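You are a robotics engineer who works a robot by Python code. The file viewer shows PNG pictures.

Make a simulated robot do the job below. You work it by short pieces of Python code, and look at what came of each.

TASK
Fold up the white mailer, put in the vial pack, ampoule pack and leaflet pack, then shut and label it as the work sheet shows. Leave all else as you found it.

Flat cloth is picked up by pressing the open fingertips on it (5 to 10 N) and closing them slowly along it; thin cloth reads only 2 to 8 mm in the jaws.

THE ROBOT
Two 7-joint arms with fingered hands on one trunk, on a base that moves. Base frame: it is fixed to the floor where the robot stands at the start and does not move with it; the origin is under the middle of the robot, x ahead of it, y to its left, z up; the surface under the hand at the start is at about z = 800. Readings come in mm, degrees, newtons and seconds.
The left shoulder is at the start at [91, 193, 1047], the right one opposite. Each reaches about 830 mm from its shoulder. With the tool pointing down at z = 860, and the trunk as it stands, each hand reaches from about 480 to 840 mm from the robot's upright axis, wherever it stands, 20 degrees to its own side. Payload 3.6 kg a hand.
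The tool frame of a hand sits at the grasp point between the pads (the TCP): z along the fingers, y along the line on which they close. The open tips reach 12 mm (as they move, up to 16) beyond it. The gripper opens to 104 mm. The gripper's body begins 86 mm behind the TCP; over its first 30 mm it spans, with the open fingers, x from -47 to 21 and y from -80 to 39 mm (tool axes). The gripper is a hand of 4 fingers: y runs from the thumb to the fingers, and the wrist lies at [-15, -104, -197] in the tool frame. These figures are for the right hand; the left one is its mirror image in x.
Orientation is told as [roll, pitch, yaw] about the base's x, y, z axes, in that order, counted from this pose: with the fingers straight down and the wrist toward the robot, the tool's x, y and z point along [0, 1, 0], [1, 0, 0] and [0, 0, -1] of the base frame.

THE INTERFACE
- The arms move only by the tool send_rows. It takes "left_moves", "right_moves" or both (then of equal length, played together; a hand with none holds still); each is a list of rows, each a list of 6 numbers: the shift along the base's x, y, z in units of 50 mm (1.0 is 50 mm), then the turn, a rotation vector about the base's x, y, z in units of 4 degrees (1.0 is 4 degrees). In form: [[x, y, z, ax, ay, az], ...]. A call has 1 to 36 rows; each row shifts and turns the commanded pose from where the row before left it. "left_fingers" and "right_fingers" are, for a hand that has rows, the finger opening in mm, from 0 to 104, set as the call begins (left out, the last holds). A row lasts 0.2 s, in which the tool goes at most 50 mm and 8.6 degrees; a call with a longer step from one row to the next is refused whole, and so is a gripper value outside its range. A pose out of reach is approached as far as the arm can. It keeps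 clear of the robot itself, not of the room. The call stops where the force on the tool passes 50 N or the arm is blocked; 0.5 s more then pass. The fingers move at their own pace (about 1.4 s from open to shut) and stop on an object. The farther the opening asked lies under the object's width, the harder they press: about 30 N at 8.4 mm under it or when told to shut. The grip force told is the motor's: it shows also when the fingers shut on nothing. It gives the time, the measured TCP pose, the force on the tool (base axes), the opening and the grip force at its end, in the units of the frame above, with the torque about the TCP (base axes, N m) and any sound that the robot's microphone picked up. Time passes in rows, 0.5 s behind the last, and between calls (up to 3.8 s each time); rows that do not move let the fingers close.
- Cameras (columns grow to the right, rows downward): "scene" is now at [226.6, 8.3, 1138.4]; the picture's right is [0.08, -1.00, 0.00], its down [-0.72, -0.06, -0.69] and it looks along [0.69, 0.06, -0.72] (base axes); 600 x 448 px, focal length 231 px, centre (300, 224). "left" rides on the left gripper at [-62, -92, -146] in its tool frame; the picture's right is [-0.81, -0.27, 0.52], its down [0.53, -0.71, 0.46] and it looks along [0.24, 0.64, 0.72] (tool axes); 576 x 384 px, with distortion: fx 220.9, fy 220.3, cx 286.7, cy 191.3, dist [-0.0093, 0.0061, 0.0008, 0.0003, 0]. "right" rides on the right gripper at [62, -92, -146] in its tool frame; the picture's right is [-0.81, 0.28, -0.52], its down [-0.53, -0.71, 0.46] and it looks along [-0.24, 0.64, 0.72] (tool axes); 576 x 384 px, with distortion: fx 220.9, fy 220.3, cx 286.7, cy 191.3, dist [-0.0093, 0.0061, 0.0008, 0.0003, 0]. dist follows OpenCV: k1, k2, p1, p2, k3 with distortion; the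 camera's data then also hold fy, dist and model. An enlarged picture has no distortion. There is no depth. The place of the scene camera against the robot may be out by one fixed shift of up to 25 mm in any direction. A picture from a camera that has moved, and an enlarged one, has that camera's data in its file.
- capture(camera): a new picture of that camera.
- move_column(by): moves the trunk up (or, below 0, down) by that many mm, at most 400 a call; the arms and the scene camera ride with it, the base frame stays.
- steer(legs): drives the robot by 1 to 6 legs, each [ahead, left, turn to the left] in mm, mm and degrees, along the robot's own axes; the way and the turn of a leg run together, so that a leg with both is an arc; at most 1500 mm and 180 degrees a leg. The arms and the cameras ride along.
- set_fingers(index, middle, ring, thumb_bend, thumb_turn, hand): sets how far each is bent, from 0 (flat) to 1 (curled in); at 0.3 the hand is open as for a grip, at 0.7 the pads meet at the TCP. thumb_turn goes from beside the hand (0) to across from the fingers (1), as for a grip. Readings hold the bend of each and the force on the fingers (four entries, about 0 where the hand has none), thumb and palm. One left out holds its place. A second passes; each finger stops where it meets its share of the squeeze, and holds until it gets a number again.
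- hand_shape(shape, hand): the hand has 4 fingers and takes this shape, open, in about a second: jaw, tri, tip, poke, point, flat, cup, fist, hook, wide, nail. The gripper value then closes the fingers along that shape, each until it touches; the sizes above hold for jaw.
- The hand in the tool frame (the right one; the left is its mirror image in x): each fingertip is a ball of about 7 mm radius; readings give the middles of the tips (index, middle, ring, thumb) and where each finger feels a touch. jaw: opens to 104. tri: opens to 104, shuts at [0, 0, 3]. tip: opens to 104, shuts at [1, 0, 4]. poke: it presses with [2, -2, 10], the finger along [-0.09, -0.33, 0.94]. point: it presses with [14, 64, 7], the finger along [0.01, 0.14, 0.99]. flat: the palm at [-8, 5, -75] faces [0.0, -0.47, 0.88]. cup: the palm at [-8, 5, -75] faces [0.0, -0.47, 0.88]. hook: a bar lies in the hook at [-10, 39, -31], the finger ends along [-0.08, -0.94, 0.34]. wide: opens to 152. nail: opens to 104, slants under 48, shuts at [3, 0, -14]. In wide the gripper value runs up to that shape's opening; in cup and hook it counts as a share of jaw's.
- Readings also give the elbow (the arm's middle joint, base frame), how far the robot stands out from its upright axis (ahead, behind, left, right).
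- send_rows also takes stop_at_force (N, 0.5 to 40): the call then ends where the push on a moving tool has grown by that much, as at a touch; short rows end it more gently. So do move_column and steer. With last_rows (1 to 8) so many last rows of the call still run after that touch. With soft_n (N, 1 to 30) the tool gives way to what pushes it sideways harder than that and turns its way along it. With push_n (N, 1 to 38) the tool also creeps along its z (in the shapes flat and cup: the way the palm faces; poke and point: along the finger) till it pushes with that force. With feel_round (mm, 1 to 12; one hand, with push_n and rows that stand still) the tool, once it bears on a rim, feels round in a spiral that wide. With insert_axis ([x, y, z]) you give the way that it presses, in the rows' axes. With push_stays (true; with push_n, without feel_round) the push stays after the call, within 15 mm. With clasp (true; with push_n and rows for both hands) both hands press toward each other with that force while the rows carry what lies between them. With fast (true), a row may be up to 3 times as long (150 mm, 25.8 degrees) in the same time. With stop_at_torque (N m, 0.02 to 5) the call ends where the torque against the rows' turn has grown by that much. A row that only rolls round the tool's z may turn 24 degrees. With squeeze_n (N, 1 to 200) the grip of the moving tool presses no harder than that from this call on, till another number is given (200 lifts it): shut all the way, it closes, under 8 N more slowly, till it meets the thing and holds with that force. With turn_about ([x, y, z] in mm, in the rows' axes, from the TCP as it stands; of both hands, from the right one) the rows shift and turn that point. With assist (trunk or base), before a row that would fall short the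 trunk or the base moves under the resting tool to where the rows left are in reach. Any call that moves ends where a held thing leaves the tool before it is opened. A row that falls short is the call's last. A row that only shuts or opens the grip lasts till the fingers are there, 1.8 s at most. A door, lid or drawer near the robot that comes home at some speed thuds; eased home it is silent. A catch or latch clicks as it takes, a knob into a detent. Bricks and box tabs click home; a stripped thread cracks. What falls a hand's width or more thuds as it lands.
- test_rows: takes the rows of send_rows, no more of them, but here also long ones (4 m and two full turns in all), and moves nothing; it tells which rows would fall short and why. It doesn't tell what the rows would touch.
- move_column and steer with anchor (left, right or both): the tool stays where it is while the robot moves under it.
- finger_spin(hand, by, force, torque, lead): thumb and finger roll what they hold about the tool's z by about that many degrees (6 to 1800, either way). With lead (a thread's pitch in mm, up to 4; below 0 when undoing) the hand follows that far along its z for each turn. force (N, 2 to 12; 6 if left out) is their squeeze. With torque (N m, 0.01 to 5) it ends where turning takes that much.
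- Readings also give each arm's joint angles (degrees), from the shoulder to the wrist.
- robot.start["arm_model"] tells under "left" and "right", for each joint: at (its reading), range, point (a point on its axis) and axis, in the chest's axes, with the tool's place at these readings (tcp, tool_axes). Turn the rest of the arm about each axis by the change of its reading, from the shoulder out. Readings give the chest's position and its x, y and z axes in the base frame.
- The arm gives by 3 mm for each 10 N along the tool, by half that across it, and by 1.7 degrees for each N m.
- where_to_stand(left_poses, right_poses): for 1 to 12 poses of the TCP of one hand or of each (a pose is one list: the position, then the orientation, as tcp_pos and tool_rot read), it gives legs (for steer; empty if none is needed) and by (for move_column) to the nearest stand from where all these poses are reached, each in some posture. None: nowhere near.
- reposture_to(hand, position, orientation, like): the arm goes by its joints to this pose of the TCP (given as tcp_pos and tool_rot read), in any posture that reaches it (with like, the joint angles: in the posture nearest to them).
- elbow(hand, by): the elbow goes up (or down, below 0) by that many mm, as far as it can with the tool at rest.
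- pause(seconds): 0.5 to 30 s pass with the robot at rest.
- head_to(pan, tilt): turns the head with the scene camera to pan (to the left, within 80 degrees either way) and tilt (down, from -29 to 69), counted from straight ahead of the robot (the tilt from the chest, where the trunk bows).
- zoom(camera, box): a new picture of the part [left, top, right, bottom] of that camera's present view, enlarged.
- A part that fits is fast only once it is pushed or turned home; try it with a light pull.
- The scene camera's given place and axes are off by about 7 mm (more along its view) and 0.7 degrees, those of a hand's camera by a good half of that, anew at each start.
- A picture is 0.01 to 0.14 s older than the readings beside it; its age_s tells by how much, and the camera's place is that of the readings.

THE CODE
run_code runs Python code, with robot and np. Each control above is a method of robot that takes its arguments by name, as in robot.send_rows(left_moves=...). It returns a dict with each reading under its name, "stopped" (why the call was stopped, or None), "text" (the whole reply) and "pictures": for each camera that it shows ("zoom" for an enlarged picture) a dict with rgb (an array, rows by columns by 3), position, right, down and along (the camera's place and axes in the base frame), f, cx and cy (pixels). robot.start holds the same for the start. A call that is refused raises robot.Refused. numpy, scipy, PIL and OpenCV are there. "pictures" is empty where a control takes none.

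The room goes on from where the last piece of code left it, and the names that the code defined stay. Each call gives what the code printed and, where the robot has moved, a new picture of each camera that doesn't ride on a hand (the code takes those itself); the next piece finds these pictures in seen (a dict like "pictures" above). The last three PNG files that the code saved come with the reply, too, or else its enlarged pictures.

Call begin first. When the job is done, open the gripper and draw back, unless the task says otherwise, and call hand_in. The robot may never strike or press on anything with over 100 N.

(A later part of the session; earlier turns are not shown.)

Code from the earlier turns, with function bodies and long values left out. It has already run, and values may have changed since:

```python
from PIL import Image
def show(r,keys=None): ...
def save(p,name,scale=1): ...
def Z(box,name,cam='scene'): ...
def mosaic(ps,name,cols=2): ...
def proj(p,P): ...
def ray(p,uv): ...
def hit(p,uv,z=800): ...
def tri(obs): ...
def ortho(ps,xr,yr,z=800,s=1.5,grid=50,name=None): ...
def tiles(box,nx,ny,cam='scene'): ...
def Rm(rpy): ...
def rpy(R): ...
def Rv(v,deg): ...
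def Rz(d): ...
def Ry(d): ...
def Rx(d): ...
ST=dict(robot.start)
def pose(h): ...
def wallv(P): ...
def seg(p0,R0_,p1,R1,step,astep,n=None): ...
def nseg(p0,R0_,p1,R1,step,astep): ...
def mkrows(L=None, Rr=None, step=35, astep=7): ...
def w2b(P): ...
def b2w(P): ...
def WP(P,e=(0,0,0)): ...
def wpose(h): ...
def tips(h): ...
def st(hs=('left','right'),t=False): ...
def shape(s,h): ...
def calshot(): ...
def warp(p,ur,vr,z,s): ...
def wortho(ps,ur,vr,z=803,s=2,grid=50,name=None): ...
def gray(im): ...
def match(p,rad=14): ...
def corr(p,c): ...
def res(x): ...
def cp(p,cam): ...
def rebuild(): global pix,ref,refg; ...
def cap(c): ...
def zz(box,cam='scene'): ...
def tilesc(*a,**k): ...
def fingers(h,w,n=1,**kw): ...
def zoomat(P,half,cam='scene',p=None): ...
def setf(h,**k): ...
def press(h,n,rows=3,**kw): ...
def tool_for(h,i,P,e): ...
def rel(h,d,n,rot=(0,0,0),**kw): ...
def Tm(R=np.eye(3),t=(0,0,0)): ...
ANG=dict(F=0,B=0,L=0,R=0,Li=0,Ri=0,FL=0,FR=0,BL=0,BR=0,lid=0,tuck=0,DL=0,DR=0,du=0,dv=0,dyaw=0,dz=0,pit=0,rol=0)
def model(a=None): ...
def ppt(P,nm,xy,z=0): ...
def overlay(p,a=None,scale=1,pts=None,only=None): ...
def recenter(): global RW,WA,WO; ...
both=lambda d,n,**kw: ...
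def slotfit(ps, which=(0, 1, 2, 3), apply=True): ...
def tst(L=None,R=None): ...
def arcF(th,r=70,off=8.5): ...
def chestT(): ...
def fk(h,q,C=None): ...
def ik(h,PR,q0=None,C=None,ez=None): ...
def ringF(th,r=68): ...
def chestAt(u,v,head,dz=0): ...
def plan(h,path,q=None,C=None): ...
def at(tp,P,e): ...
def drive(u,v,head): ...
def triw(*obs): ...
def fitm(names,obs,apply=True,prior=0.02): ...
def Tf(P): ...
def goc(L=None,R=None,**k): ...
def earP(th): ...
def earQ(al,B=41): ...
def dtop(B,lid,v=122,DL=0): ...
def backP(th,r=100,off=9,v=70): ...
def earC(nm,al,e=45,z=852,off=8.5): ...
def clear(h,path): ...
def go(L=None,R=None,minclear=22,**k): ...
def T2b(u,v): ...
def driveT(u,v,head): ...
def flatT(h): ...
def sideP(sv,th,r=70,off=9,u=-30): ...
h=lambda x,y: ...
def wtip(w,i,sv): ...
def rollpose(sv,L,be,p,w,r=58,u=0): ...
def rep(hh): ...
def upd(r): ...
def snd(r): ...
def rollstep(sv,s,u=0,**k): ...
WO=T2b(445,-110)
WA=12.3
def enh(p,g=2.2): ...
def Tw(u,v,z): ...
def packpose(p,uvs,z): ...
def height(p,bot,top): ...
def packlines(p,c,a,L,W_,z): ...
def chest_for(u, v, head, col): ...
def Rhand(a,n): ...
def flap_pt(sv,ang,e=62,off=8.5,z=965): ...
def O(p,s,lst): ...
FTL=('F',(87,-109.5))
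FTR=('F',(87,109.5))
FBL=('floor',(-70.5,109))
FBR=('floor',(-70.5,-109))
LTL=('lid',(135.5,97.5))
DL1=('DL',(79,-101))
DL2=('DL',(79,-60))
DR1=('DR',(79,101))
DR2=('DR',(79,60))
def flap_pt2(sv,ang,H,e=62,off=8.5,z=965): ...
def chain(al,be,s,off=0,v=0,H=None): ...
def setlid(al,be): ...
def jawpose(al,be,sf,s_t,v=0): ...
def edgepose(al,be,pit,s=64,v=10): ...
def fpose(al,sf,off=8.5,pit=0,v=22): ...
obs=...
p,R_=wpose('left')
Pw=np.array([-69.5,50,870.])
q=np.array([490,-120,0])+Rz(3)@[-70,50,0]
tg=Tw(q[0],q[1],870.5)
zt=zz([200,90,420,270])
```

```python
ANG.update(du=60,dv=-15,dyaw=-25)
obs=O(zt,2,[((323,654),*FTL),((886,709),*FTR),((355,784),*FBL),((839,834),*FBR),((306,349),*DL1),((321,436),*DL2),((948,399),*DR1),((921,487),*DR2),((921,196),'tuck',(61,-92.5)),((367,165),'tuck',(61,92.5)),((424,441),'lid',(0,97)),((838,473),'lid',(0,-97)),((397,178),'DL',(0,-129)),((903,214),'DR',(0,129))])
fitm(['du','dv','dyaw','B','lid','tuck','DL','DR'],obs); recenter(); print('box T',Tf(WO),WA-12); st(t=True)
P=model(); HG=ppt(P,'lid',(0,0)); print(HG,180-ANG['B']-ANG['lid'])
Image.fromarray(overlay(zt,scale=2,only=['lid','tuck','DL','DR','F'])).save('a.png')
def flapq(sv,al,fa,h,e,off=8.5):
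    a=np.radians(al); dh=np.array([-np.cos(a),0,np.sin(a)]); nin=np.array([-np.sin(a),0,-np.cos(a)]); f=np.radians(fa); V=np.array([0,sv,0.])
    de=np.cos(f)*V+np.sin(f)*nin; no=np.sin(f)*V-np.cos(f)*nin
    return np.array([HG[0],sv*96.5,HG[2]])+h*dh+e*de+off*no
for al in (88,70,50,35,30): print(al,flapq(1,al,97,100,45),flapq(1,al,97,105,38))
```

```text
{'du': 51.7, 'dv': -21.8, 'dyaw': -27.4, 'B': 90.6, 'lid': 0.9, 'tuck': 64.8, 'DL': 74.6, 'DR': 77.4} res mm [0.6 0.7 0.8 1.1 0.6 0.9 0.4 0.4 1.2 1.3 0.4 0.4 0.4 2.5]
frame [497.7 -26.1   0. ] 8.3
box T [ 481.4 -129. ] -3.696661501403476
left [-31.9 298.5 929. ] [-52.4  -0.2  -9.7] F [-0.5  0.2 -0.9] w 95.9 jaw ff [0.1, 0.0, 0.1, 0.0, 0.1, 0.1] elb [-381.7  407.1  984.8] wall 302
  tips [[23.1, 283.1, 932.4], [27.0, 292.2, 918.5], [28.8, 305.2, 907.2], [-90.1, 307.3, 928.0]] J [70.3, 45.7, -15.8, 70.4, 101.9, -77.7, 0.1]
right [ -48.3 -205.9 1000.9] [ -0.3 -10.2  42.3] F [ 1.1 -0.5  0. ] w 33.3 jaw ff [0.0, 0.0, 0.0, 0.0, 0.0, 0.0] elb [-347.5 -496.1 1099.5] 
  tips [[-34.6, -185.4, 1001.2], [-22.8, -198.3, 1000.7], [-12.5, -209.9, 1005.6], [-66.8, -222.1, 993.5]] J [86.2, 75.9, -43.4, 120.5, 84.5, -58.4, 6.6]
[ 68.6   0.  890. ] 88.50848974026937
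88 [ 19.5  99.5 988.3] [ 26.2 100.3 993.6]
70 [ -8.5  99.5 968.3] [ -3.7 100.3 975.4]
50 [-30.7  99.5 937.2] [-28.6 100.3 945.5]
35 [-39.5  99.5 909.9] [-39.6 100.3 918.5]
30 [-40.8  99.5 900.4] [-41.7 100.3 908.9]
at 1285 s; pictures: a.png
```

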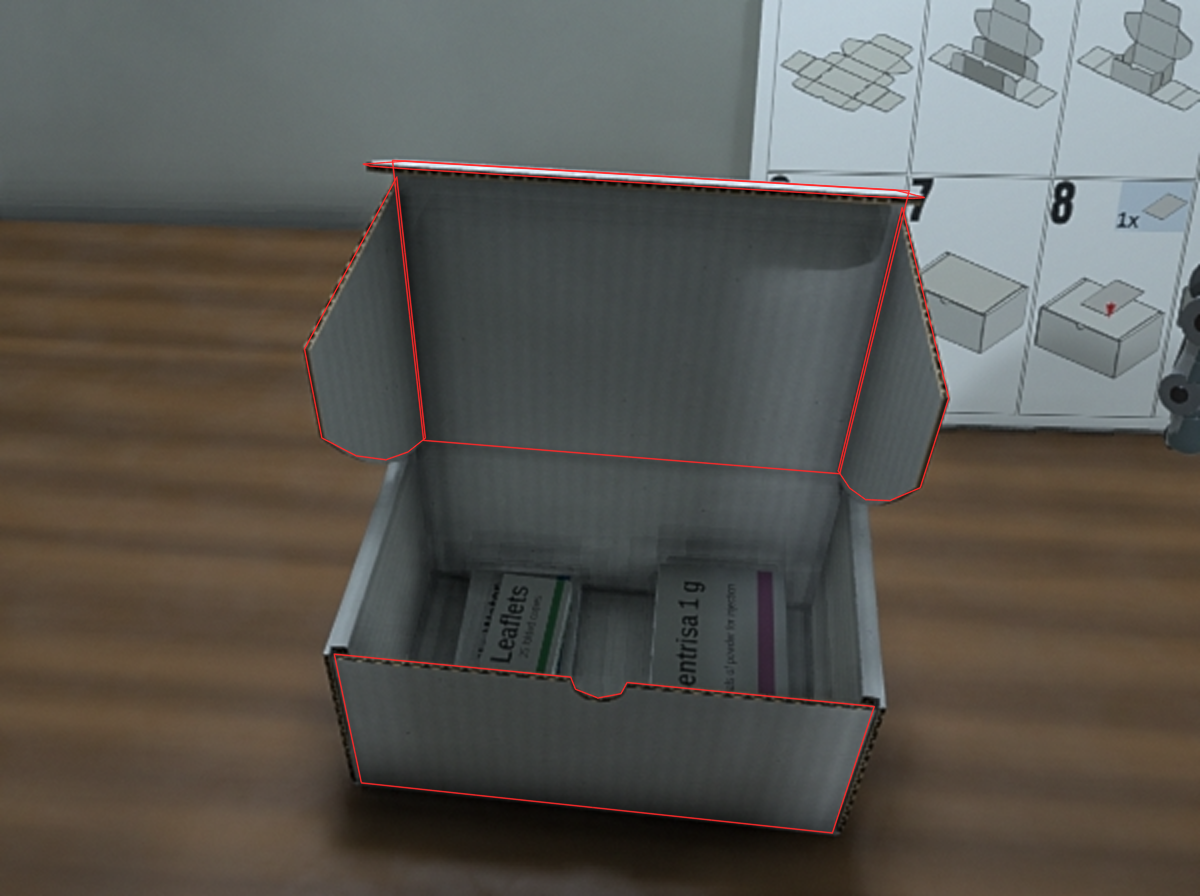

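```python
upd(robot.elbow(hand='right',by=-70))
drive(-540,0,0); st()
shape('flat','left'); shape('flat','right'); upd(robot.pause(seconds=1))
print(ST['left_fingertips'],ST['right_fingertips'],ST['left_bend'])
def Rside(sv): return Rhand((0.42,-0.59*sv,-0.69),(0,-sv,0))
RL_,RR_=Rside(1),Rside(-1); print(rpy(RL_))
ML=np.array(ST['left_fingertips'][1]); MRr=np.array(ST['right_fingertips'][1])
def fl(sv,al,fa,h=108,e=24,off=8.5): return at(ML if sv>0 else MRr,flapq(sv,al,fa,h,e,off),RL_ if sv>0 else RR_)
plan('left',[fl(1,88,75,off=40),fl(1,88,100),fl(1,50,100),fl(1,20,100)]); plan('right',[fl(-1,88,75,off=40),fl(-1,88,100),fl(-1,50,100),fl(-1,20,100)])
print(clear('left',[fl(1,88,75,off=60),fl(1,20,100,off=30)]),clear('right',[fl(-1,88,75,off=60),fl(-1,20,100,off=30)]))
```

```text
base now W [-537.8    0.1    0. ] 0.1 None
left [ 35.9 261.  930.1] [-52.4  -0.2 -16.3] F [-0.5  0.4 -0.8] w 95.9 jaw ff [0.0, 0.1, 0.0, 0.0, 0.0, 0.0] elb [-301.1  410.9  985. ] wall 300
right [ -40.6 -237.  1000.3] [ -0.3 -10.3  35.7] F [0.5 0.8 0.1] w 33.3 jaw ff [0.1, 0.1, 0.1, 0.0, 0.0, 0.1] elb [-355.7 -470.4 1038.7] 
[[-12.3, 96.1, -25.0], [10.9, 105.6, -18.1], [32.6, 98.2, -24.1], [-39.5, 57.5, -47.1]] [[11.8, 96.2, -24.1], [-10.7, 105.6, -19.7], [-32.4, 97.1, -24.0], [40.4, 56.3, -47.4]] [0.0, 0.0, 0.0, 0.7, 0.0]
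[-80.2  58.2  11.5]
l [ 81  45 -22 105  91 -80 118] err 0.1 elb [-271.  408. 1013.] wr [ -70.  297. 1190.] wall 295
l [ 82  42 -25 111  87 -79 125] err 0.0 elb [-261.  394. 1008.] wr [ -82.  257. 1189.] wall 281
l [ 68  49 -21 125  86 -73 129] err 0.0 elb [-313.  423.  985.] wr [-142.  257. 1149.] wall 313
l [ 56  52 -19 129  82 -66 125] err 0.0 elb [-354.  432.  967.] wr [-163.  257. 1096.] wall 325
r [ 82  47 -24 105  92 -79 118] err 0.0 elb [-273. -411. 1018.] wr [ -70. -296. 1190.] wall -522
r [ 83  44 -27 111  88 -77 126] err 0.0 elb [-262. -398. 1013.] wr [ -82. -255. 1189.] wall -509
r [ 69  51 -23 125  86 -71 129] err 0.0 elb [-314. -427.  992.] wr [-142. -255. 1149.] wall -535
r [ 57  54 -22 130  82 -64 126] err 0.0 elb [-354. -438.  976.] wr [-164. -255. 1096.] wall -543
92.7278129372869 83.36022107653298
at 1293 s; pictures: scene
```

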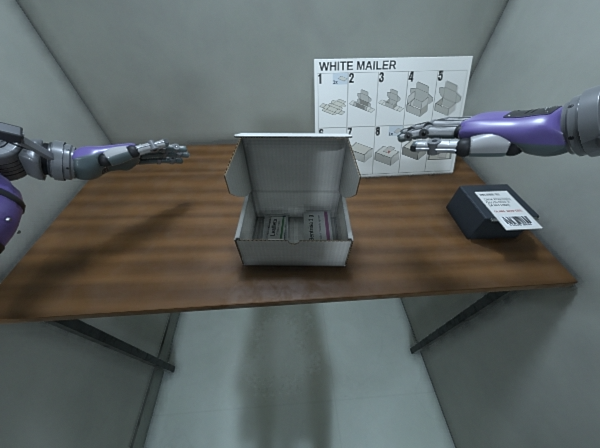

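```python
go(L=[fl(1,88,90,off=80),fl(1,88,90,off=34)],R=[fl(-1,88,90,off=80),fl(-1,88,90,off=34)],step=20,astep=6); 
goc(L=fl(1,88,90,off=30),R=fl(-1,88,90,off=30)); st(t=True)
zt=zz([190,90,400,280]); Image.fromarray(overlay(zt,scale=2,only=['lid','tuck','DL','DR','F'])).save('a.png')
pl=cap('left'); pr=cap('right'); mosaic([overlay(pl,only=['lid','tuck','DL','DR','L']),overlay(pr,only=['lid','tuck','DL','DR','R'])],'b')
```

```text
left [  -4.    97.2 1090.9] [-79.8  58.3  11.6] F [-0.5 -0.5  0.5] w 95.8 flat ff [0.1, 0.0, 0.0, 0.0, 0.1, 0.1] elb [-276.3  415.5 1022.2] wall 303
  tips [[54.7, 132.2, 1017.8], [40.1, 126.4, 997.1], [17.4, 131.7, 992.7], [57.9, 150.6, 1067.9]] J [82.7, 48.2, -27.1, 109.0, 92.5, -75.8, 121.9]
right [  -4.2  -96.  1091.6] [ 79.6  58.5 -11.7] F [ 0.5 -1.  -0.2] w 96.0 flat ff [0.1, 0.1, 0.0, 0.0, 0.0, 0.0] elb [-267.4 -400.1 1007.7] 
  tips [[54.0, -130.1, 1017.9], [39.7, -126.9, 997.9], [16.6, -130.4, 994.4], [57.0, -148.8, 1068.8]] J [80.4, 44.2, -22.0, 108.7, 89.6, -80.6, 121.9]
at 1299 s; pictures: scene, a.png, b.png
```

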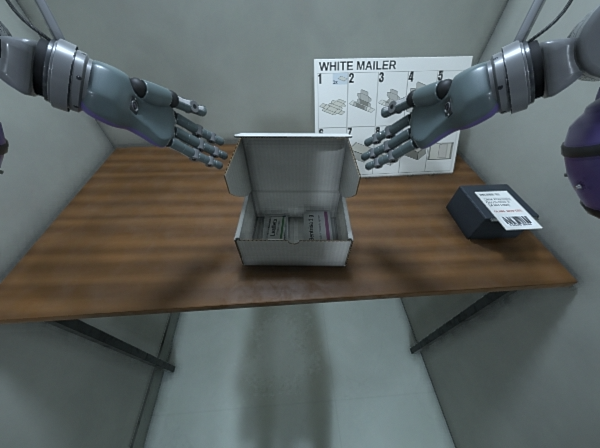

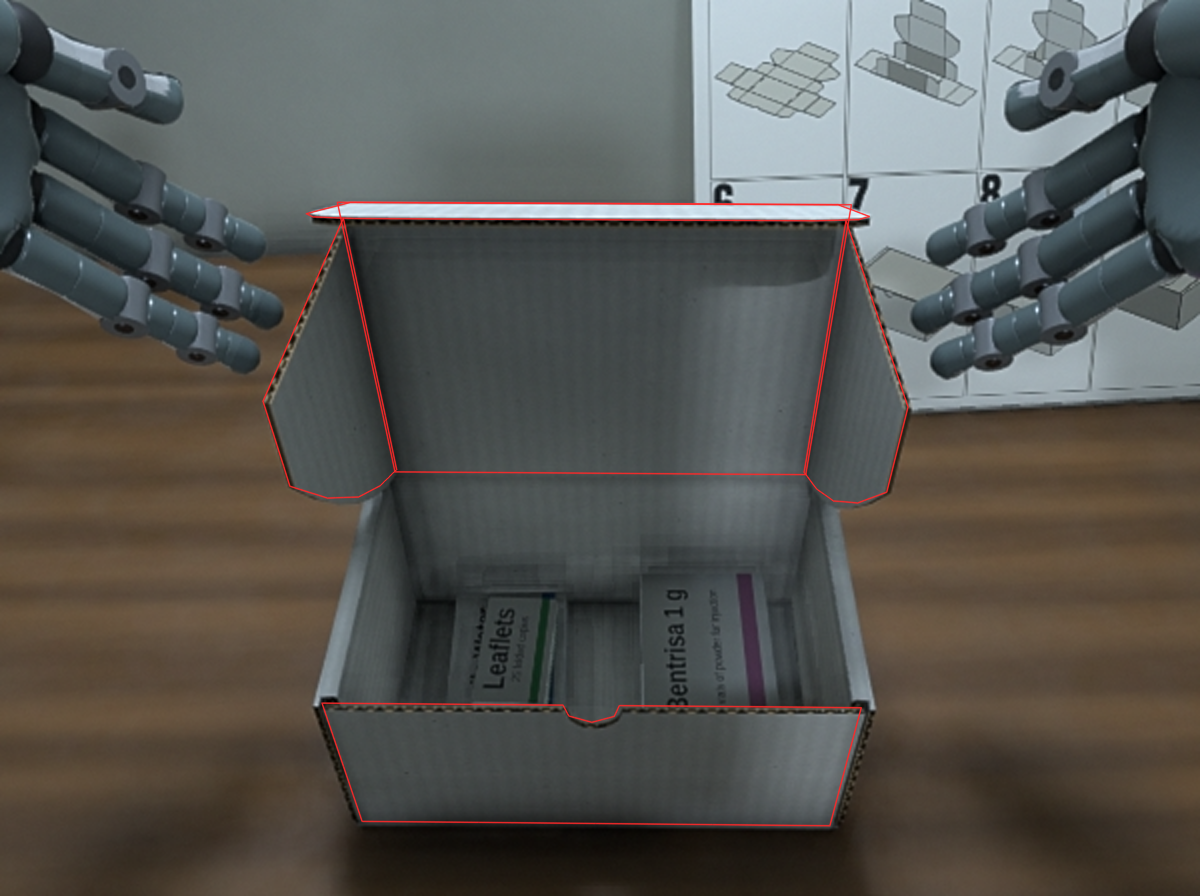

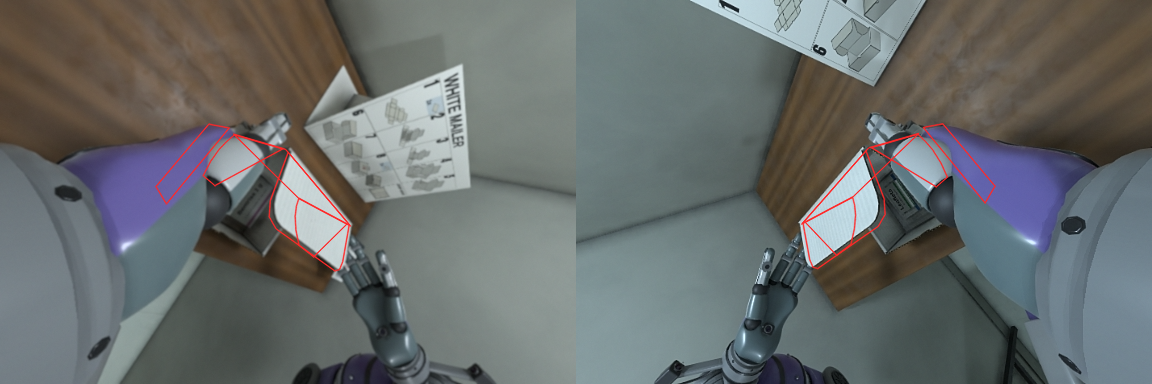

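```python
HE=dict(h=103,e=28)
go(L=[fl(1,88,85,**HE),fl(1,88,101,**HE)],R=[fl(-1,88,85,**HE),fl(-1,88,101,**HE)],step=3); st(t=True)
a_={'DL':101,'DR':101}
zt=zz([190,90,400,280]); Image.fromarray(overlay(zt,a_,scale=2,only=['lid','tuck','DL','DR','F'])).save('a.png')
```

```text
left [  -8.7   71.4 1087. ] [-79.7  58.2  12.1] F [-0.8  0.5  0.1] w 95.8 flat ff [0.0, 1.1, 0.1, 0.0, 0.0, 0.0] elb [-269.4  407.9 1019. ] wall 295
  tips [[49.9, 106.9, 1014.1], [36.1, 103.6, 992.0], [12.6, 106.2, 988.9], [52.9, 125.2, 1064.2]] J [83.2, 46.0, -29.3, 111.7, 88.9, -74.8, 126.1]
right [  -7.5  -69.1 1084.6] [ 80.   57.9 -11.6] F [-0.4 -1.4  0.6] w 96.0 flat ff [0.0, 1.2, 0.0, 0.0, 0.0, 0.1] elb [-265.2 -393.1 1002.7] 
  tips [[51.3, -103.3, 1011.5], [38.0, -100.7, 989.6], [14.1, -103.4, 987.6], [53.7, -122.2, 1062.4]] J [80.2, 42.0, -24.3, 111.5, 85.9, -78.9, 125.3]
at 1302 s; pictures: scene, a.png
```

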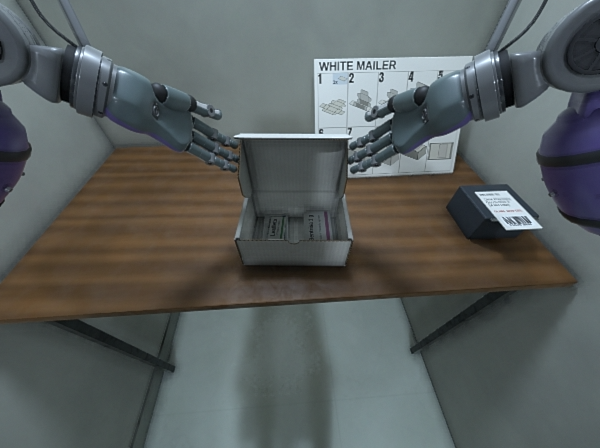

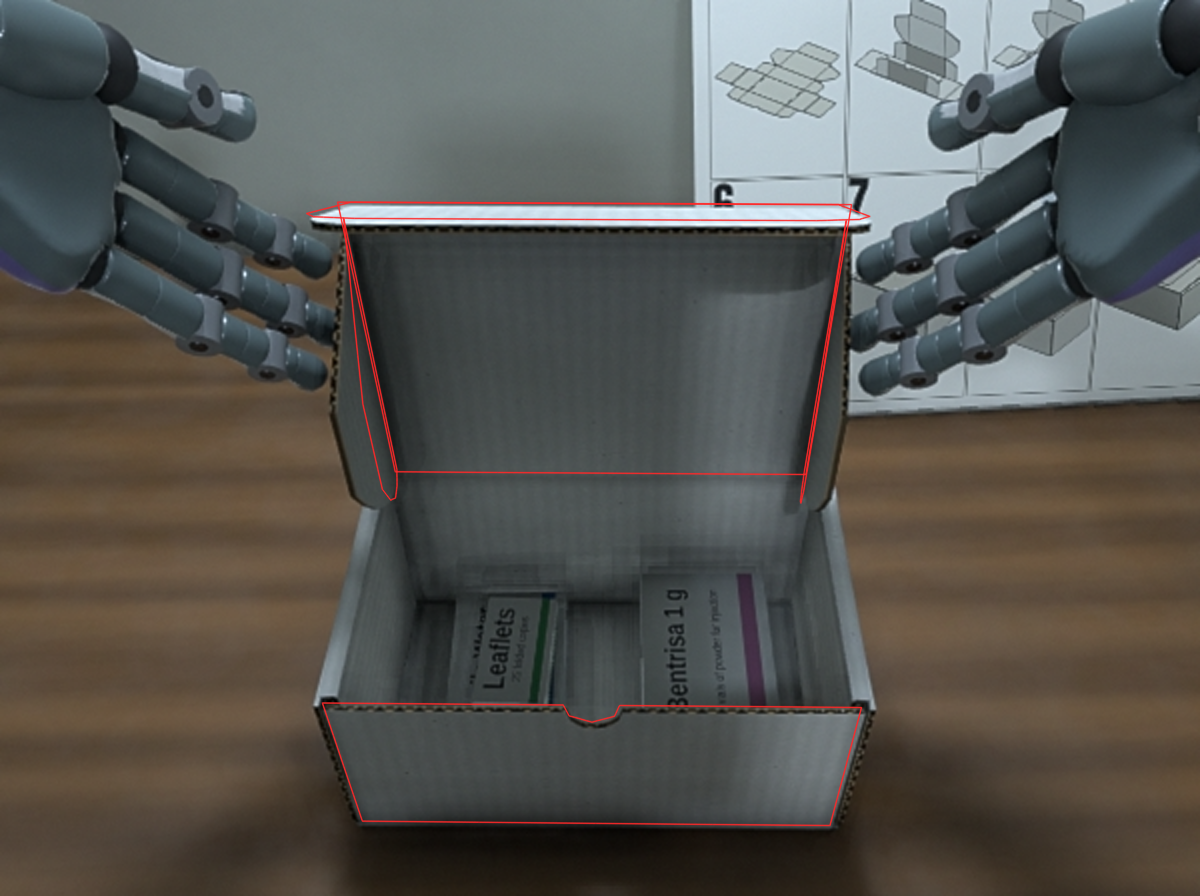

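```python
HE=dict(h=103,e=28,off=4.5)
go(L=fl(1,88,101,**HE),R=fl(-1,88,101,**HE),step=2); st()
als=[84,80,76,72,68,64,60]
go(L=[fl(1,a,101,**HE) for a in als],R=[fl(-1,a,101,**HE) for a in als],step=5,stop_at_force=6); st(t=True)
a_={'DL':98,'DR':98}; a_.update(setlid(60,65))
zt=zz([190,90,400,280]); Image.fromarray(overlay(zt,a_,scale=2,only=['lid','tuck','DL','DR','F'])).save('a.png')
```

```text
left [  -8.1   66.6 1085.6] [-80.   58.3  12. ] F [-1.   2.9  0.8] w 95.8 flat ff [0.1, 1.9, 0.0, 0.1, 0.0, 0.1] elb [-265.2  404.7 1016.7] wall 292
right [  -7.8  -65.2 1085.5] [ 80.   58.2 -11.8] F [-0.4 -1.9 -0.6] w 0.0 flat ff [0.5, 1.3, 0.1, 0.0, 0.0, 0.0] elb [-259.6 -391.4  999.3] 
left [ -51.8   65.1 1056.8] [-81.   57.8  10.7] F [ 0.2 -0.4 -0.3] w 0.2 flat ff [0.1, 0.5, 0.1, 0.0, 0.1, 0.0] elb [-302.7  432.1 1009. ] wall 322
  tips [[7.7, 99.5, 984.0], [-4.9, 95.6, 962.1], [-29.4, 98.7, 958.6], [10.3, 118.3, 1034.0]] J [74.7, 51.7, -28.1, 122.4, 87.8, -68.3, 129.0]
right [ -51.1  -64.2 1058.6] [ 80.7  58.1 -11.2] F [-0.6 -0.9 -0.3] w 0.0 flat ff [0.0, 0.5, 0.0, 0.0, 0.0, 0.1] elb [-297.5 -412.2  981.2] 
  tips [[6.9, -98.5, 985.9], [-7.6, -93.6, 965.6], [-29.8, -97.9, 961.3], [9.8, -117.3, 1035.9]] J [71.0, 46.2, -21.5, 122.8, 84.5, -74.9, 129.5]
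at 1306 s; pictures: scene, a.png
```

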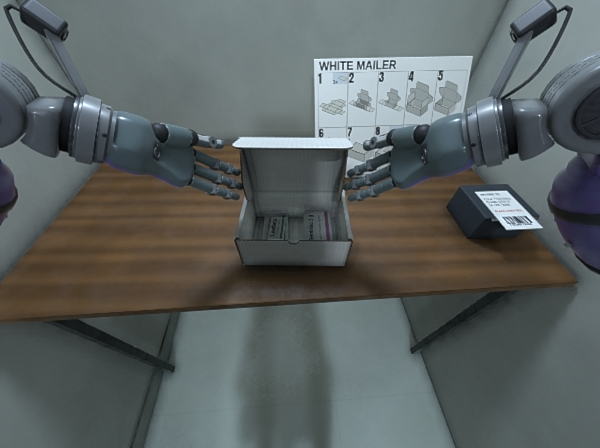

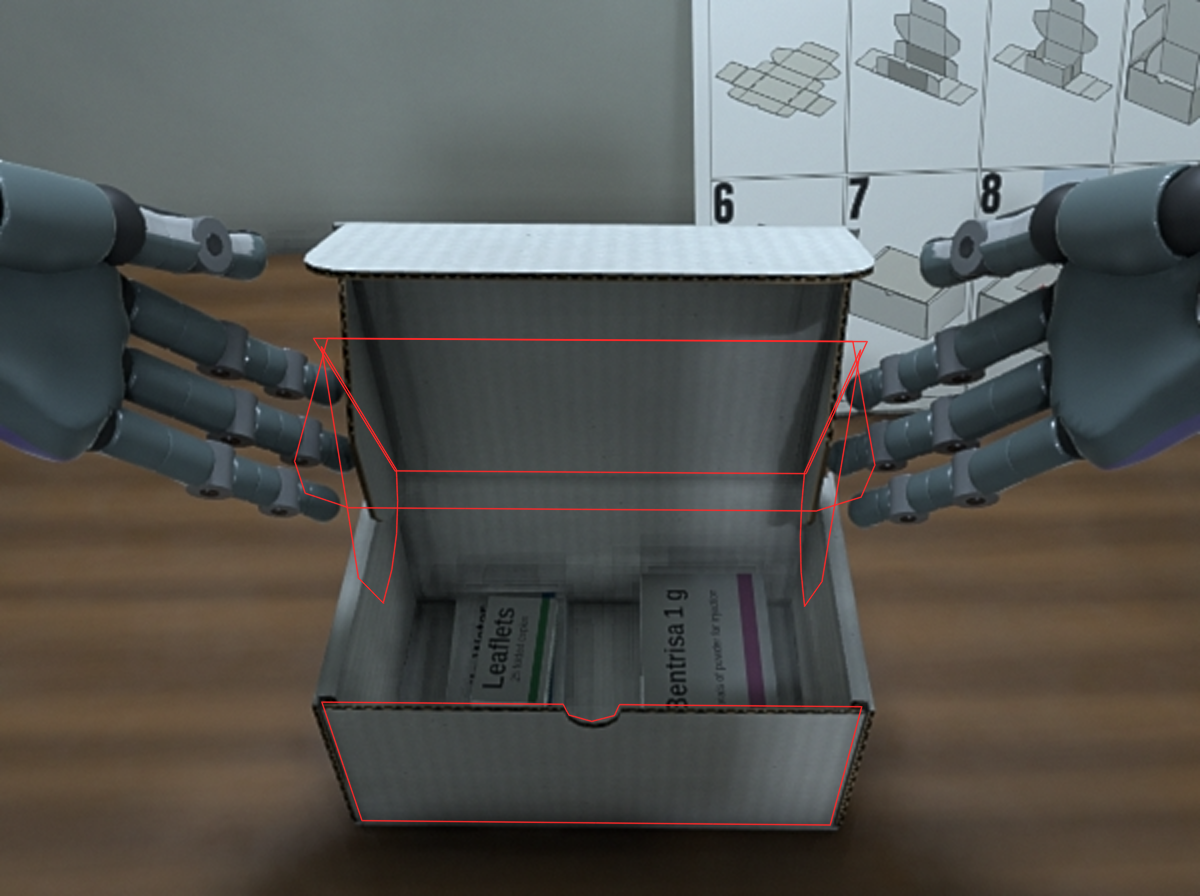

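```python
z1=zz([232,175,282,213]); z2=zz([310,175,360,213]); mosaic([z1,z2],'a')
obs=O(zt,2,[((334,224),*LTL),((306,262),'tuck',(63,92.5)),((873,262),'tuck',(63,-92.5)),((375,518),*DL2),((809,523),*DR2),((314,709),*FTL),((875,711),*FTR),((359,826),*FBL),((838,828),*FBR)])
fitm(['du','dv','dyaw','lid','tuck','DL','DR'],obs); print(180-ANG['B']-ANG['lid'])
print(ST['left_touch'] if 'left_touch' in ST else '',ST.get('right_touch')); print(ST['text'][-1500:])
```

```text
{'du': -1.6, 'dv': -1.1, 'dyaw': 0.1, 'lid': 6.8, 'tuck': 65.0, 'DL': 98.1, 'DR': 100.0} res mm [0.6 1.5 1.8 0.1 1.2 1.2 0.6 1.4 1.7]
82.67159991819781
[None, [10.7, 107.4, -13.5], None, None] [None, [-9.7, 104.9, -11.4], None, None]
, 1056.8]
left_tool_rot: [-81.0, 57.8, 19.0]
left_contact_force: [0.3, -0.4, -0.3]
left_torque: [0.05, 0.03, 0.04]
left_gripper_width: 0.2
left_grip_force: 0.1
left_shape: flat
left_bend: [0.0, 0.0, 0.0, 0.32, 0.0]
left_finger forces: [0.1, 0.5, 0.1, 0.0, 0.1, 0.0]
left_fingertips: [[-12.3, 96.1, -25.0], [9.9, 107.7, -20.0], [32.6, 98.2, -24.1], [-40.9, 57.1, -47.8]]
left_touch: [-, [10.7, 107.4, -13.5], -, -]
left_joint angles: [74.7, 51.7, -28.1, 122.4, 87.8, -68.3, 129.0]
left_elbow: [135.8, 357.7, 1009.0]
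right_tcp_pos: [456.4, -97.0, 1058.6]
right_tool_rot: [80.7, 58.1, -2.9]
right_contact_force: [-0.5, -1.0, -0.3]
right_torque: [-0.07, -0.02, -0.05]
right_gripper_width: 0.0
right_grip_force: 0.1
right_shape: flat
right_bend: [0.0, 0.02, 0.0, 0.7, 0.0]
right_finger forces: [0.0, 0.5, 0.0, 0.0, 0.0, 0.1]
right_fingertips: [[11.8, 95.3, -24.6], [-11.2, 104.5, -18.8], [-32.4, 97.1, -24.0], [40.4, 56.3, -47.4]]
right_touch: [-, [-9.7, 104.9, -11.4], -, -]
right_joint angles: [71.0, 46.2, -21.5, 122.8, 84.5, -74.9, 129.5]
right_elbow: [262.9, -476.9, 981.2]
left joints allow a turn about the tool's z of: [70.0, -100.0]
right joints allow a turn about the tool's z of: [100.0, -70.0]
trunk travel left (down, up): [-369.0, 167.0]
robot x, y, heading: [-34.3, -103.5, 8.4]
stands out: [564.0, 268.0, 508.0, 489.0]
chest position: [21.9, -95.6, 1146.2]
chest axes: [[0.8527, 0.1248, -0.5074], [-0.1448, 0.9895, 0.0], [0.502, 0.0735, 0.8617]]
head pan, tilt: [0.0, 48.1]
stops so far: 2
at 1306 s; pictures: a.png
```

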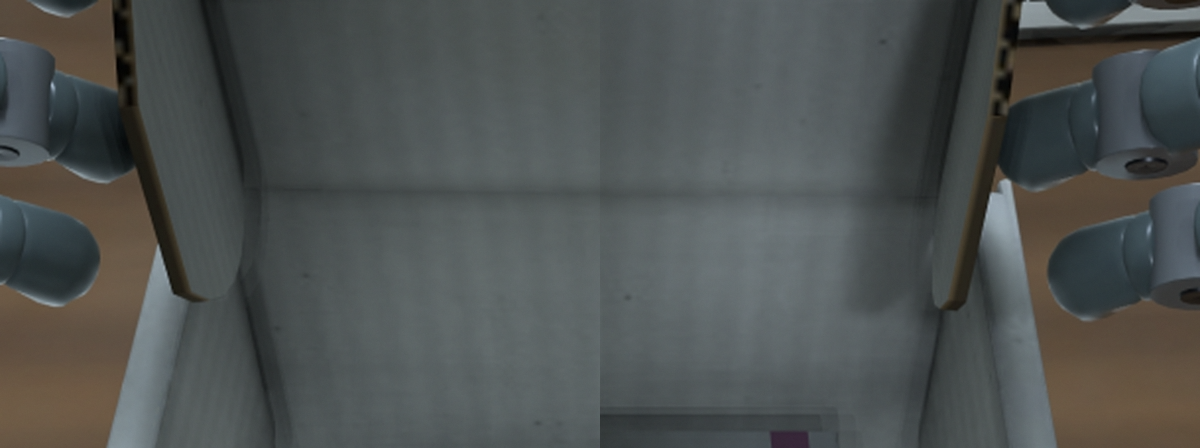

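```python
ANG.update(du=-1,dv=-0.5,dyaw=0)
IL=np.array([-12.3,96.1,-25.0]); IR=np.array([11.8,96.2,-24.1])
def fi(sv,al,fa,h=92,e=52,off=8.5): return at(IL if sv>0 else IR,flapq(sv,al,fa,h,e,off),RL_ if sv>0 else RR_)
rel_=both if False else None
pl_,Rl_=wpose('left'); pr_,Rr_=wpose('right')
go(L=[(pl_+[3,30,2],RL_),fi(1,88,75,off=18)],R=[(pr_+[3,-30,2],RR_),fi(-1,88,75,off=18)],step=8)
fas=[80,90,100,110,118,124]
go(L=[fi(1,88,f) for f in fas],R=[fi(-1,88,f) for f in fas],step=5,stop_at_force=5); st(t=True)
zt=zz([190,90,400,280]); save(zt,'a',2)
```

```text
left [ -41.3   38.9 1053.4] [-79.2  58.1  12.9] F [-0.3  2.1 -0.9] w 0.2 flat ff [1.6, 0.1, 0.0, 0.1, 0.0, 0.0] elb [-282.6  410.6  999.8] wall 299
  tips [[17.7, 75.6, 979.8], [3.3, 70.1, 958.6], [-20.1, 74.3, 955.5], [20.0, 93.2, 1030.9]] J [77.9, 46.9, -32.1, 121.3, 82.3, -69.8, 133.1]
right [ -40.   -40.8 1054.7] [ 80.3  58.1 -11.7] F [ 0.3 -1.9  0.1] w 0.0 flat ff [1.4, 0.1, 0.0, 0.1, 0.3, 0.1] elb [-278.8 -391.9  978.5] 
  tips [[19.5, -76.5, 980.5], [4.6, -71.9, 960.6], [-18.8, -75.0, 957.5], [20.8, -94.2, 1032.2]] J [73.8, 42.1, -25.6, 121.2, 80.2, -75.2, 131.6]
at 1311 s; pictures: scene, a.png
```

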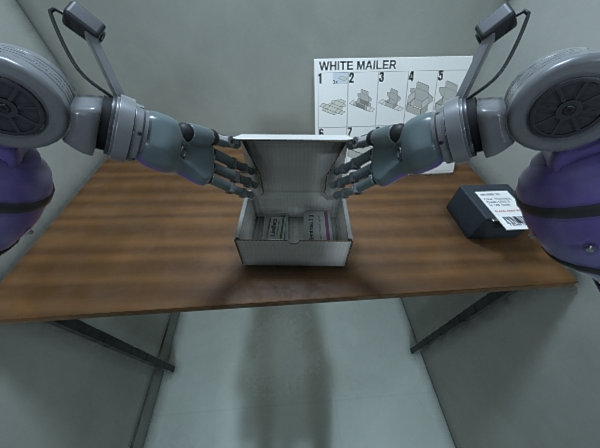

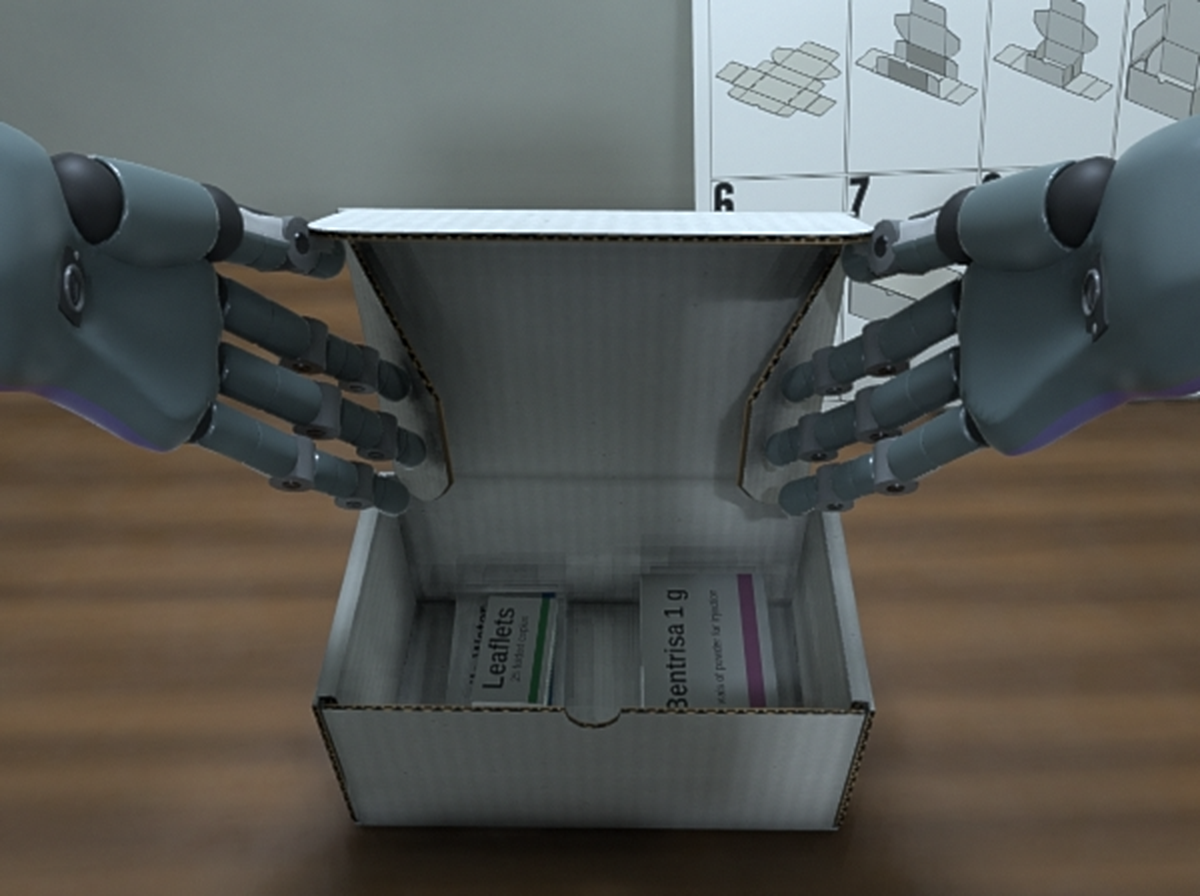

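```python
obs=O(zt,2,[((338,209),*LTL),((437,398),*DL1),((451,479),*DL2),((750,401),*DR1),((741,483),*DR2),((314,709),*FTL),((875,711),*FTR),((359,826),*FBL),((838,828),*FBR)])
fitm(['du','dv','dyaw','lid','DL','DR'],obs); print(180-ANG['B']-ANG['lid'])
go(L=[fi(1,88,f) for f in (110,95,80,70)],R=[fi(-1,88,f) for f in (110,95,80,70)],step=7); upd(robot.pause(seconds=2)); st()
zt=zz([190,90,400,280]); save(zt,'a',2)
```

```text
{'du': -1.5, 'dv': -0.9, 'dyaw': 0.2, 'lid': 2.4, 'DL': 120.5, 'DR': 120.1} res mm [0.7 0.1 0.8 0.4 0.1 1.1 0.6 1.5 1.6]
87.06617680378844
left [ -39.9   87.1 1053.8] [-80.6  58.2  11.1] F [0.1 0.6 0. ] w 95.9 flat ff [0.0, 0.0, 0.1, 0.0, 0.0, 0.0] elb [-312.2  432.2 1006.8] wall 322
right [ -40.7  -86.9 1052.1] [ 80.4  58.  -11.2] F [ 0.5 -0.3  0.6] w 0.0 flat ff [0.0, 0.0, 0.0, 0.0, 0.0, 0.0] elb [-305.  -415.5  985.6]
at 1315 s; pictures: scene, a.png
```

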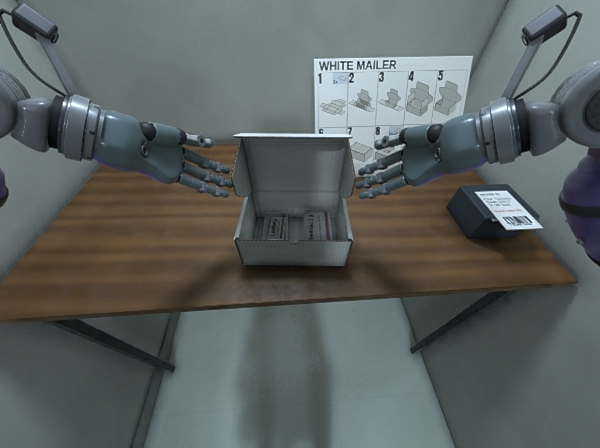

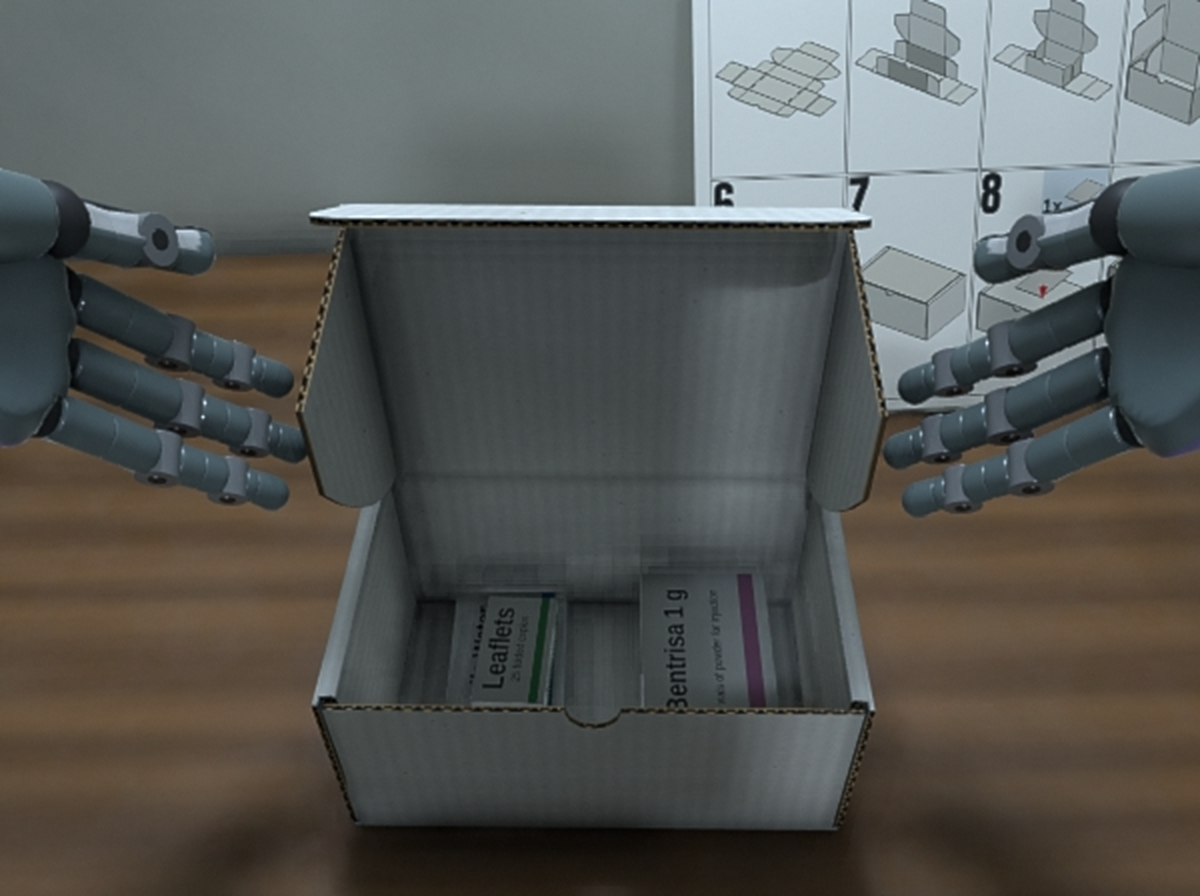

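```python
obs=O(zt,2,[((338,206),*LTL),((300,411),*DL1),((322,495),*DL2),((886,414),*DR1),((866,499),*DR2)])
fitm(['lid','DL','DR'],obs)
fas=[85,100,112,122,128,133]
go(L=[fi(1,88,f,h=84) for f in fas],R=[fi(-1,88,f,h=84) for f in fas],step=5,stop_at_force=5); st()
zt0=zz([190,90,400,280]); save(zt0,'b',2)
go(L=[fi(1,88,f,h=84) for f in (115,100,85,72)],R=[fi(-1,88,f,h=84) for f in (115,100,85,72)],step=7); upd(robot.pause(seconds=2))
zt=zz([190,90,400,280]); save(zt,'a',2)
```

```text
{'lid': 1.5, 'DL': 84.2, 'DR': 84.4} res mm [0.5 0.5 0.5 0.1 0.3]
left [ -36.9   33.7 1045.7] [-79.6  58.1  11.8] F [-1.2  1.4  0.3] w 0.0 flat ff [1.6, 0.1, 0.0, 0.0, 0.1, 0.0] elb [-277.   401.7  997.4] wall 290
right [ -37.6  -35.5 1046.5] [ 79.6  58.4 -12. ] F [-1.3 -1.   0.4] w 96.1 flat ff [0.8, 0.6, 0.0, 0.1, 0.1, 0.1] elb [-279.1 -386.1  977.3]
at 1323 s; pictures: scene, b.png, a.png
```

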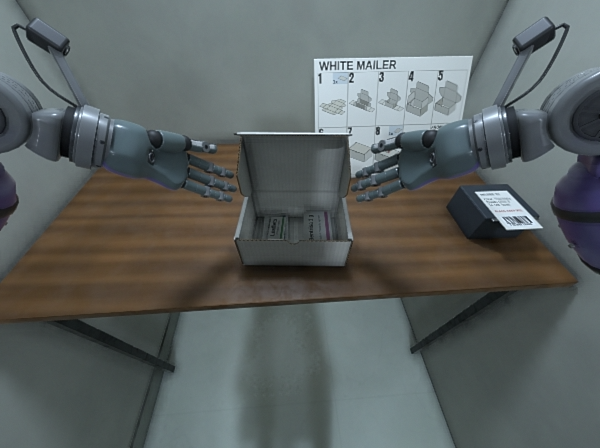

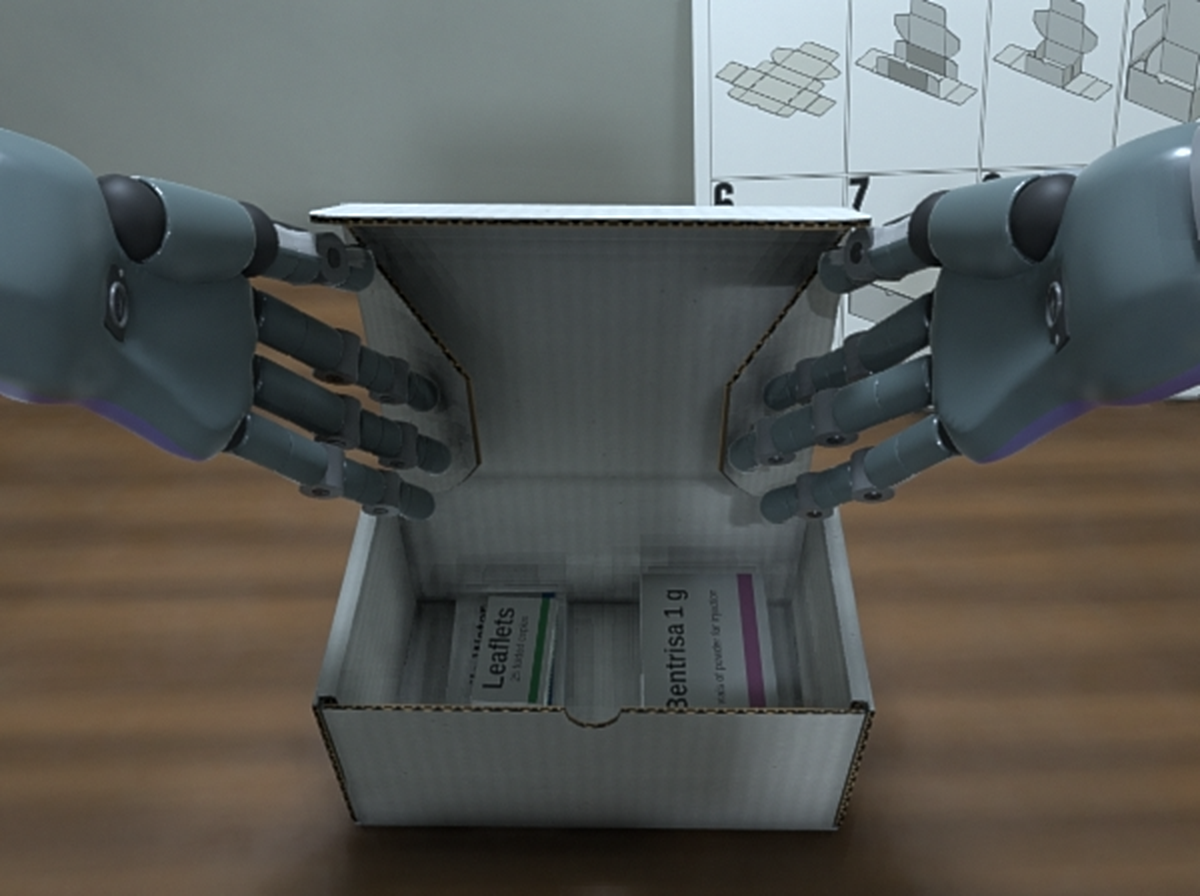

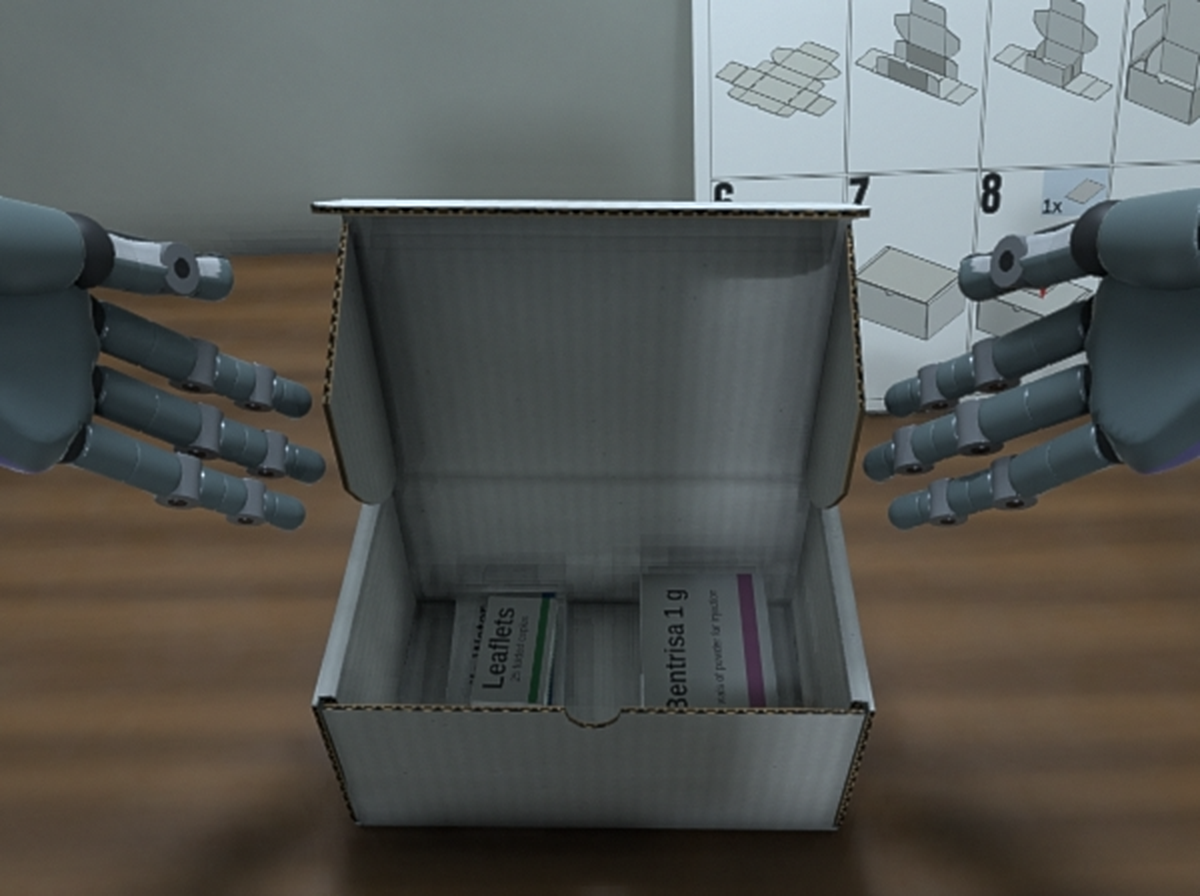

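```python
obs=O(zt,2,[((313,206),'tuck',(63,92.5)),((870,210),'tuck',(63,-92.5)),((326,404),*DL1),((346,487),*DL2),((864,408),*DR1),((845,493),*DR2),((314,709),*FTL),((875,711),*FTR),((359,826),*FBL),((838,828),*FBR)])
fitm(['du','dv','dyaw','lid','tuck','DL','DR'],obs); recenter(); P=model(); HG=ppt(P,'lid',(0,0)); print(HG,180-ANG['B']-ANG['lid'])
pl_,_=wpose('left'); pr_,_=wpose('right')
go(L=[(pl_+[0,70,0],RL_),((-40,240,990),(-55,10,10))],R=[(pr_+[0,-70,10],RR_),((-20,-190,1110),(30,10,0))],step=22,astep=6)
shape('jaw','left'); shape('jaw','right')
upd(robot.send_rows(left_moves=[[0]*6],right_moves=[[0]*6],left_fingers=104,right_fingers=104)); upd(robot.pause(seconds=0.6))
TH=np.array(ST['left_fingertips'][3]); FM=np.array(ST['right_fingertips'][1]); print(ST['left_fingertips'],ST['right_fingertips'])
c30,s30=np.cos(np.radians(30)),np.sin(np.radians(30)); yb2=np.array([c30,s30,0]); zb2=np.array([s30,-c30,0])*np.cos(np.radians(36))+[0,0,-np.sin(np.radians(36))]; Rb2=np.c_[np.cross(yb2,zb2),yb2,zb2]
Pf=at(TH,(-80,66,872),Rb2); print(rpy(Rb2),(Pf[0]+np.array(ST['left_fingertips'])@Rb2.T).round(1))
pathL=[(Pf[0]+[-14,80,40],Rb2),(Pf[0]+[-12,10,3],Rb2)]
plan('left',pathL)
q0=fpose(89,14,15); pathR=[((10,-60,1120),(8,-8,0)),(q0[0]+[0,0,75],(0,-4,0))]; plan('right',pathR)
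go(L=pathL,R=pathR,step=18,astep=6); st(t=True)
zt=zz([190,90,400,280]); Image.fromarray(overlay(zt,scale=2,only=['lid','tuck','DL','DR','F'])).save('a.png')
```

```text
{'du': -1.5, 'dv': -1.1, 'dyaw': 0.1, 'lid': 0.1, 'tuck': 64.5, 'DL': 90.8, 'DR': 90.3} res mm [1.9 1.6 0.6 1.1 0.8 0.3 1.4 0.6 1.5 1.7]
frame [496.5 -27.4   0. ] 8.39
[ 68.6   0.  890. ] 89.34616740740822
[[-5.6, 58.6, 3.5], [10.3, 59.6, 4.3], [28.2, 60.5, -0.4], [0.3, -59.7, 2.5]] [[5.9, 59.7, 3.4], [-10.8, 59.4, 3.7], [-27.5, 59.6, 0.1], [0.4, -60.2, 1.2]]
[-54.   0.  30.] [[ 24.6 121.4 876.2]
 [ 21.1 129.5 862.9]
 [ 14.7 142.3 851.1]
 [-80.   66.  872. ]]
l [ 26  39  -1 136  31 -60  81] err 0.0 elb [-450.  390.  892.] wr [-218.  271. 1018.] wall 288
l [ 29  27 -13 134  14 -61  82] err 0.0 elb [-442.  328.  853.] wr [-216.  201.  981.] wall 226
r [ 113   29  -49  111   53 -105   64] err 0.0 elb [-179. -324. 1120.] wr [-120. -102. 1297.] wall -442
r [ 118   11  -60   96   47 -108   66] err 0.0 elb [-151. -228. 1137.] wr [ -96.   18. 1280.] wall -348
left [-42.4 106.2 875.5] [-54.    0.   29.9] F [-0.8  0.  -0.2] w 97.2 jaw ff [0.0, 0.0, 0.0, 0.1, 0.0, 0.0] elb [-427.1  372.5  880.1] wall 269
  tips [[10.2, 129.3, 878.9], [7.9, 138.2, 864.6], [1.0, 150.4, 853.2], [-93.3, 74.9, 873.8]] J [32.1, 36.7, -20.8, 133.8, 11.6, -58.6, 94.3]
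right [  24.    33.7 1090.9] [-0.5 -4.1  0. ] F [-0.5  0.4 -1. ] w 95.2 jaw ff [0.1, 0.1, 0.0, 0.0, 0.0, 0.0] elb [-152.4 -235.5 1161.7] 
  tips [[83.8, 39.6, 1091.7], [83.5, 22.8, 1091.6], [83.4, 6.2, 1095.3], [-36.0, 34.0, 1085.4]] J [123.3, 13.3, -66.5, 95.1, 52.9, -104.0, 68.8]
at 1334 s; pictures: scene, a.png
```

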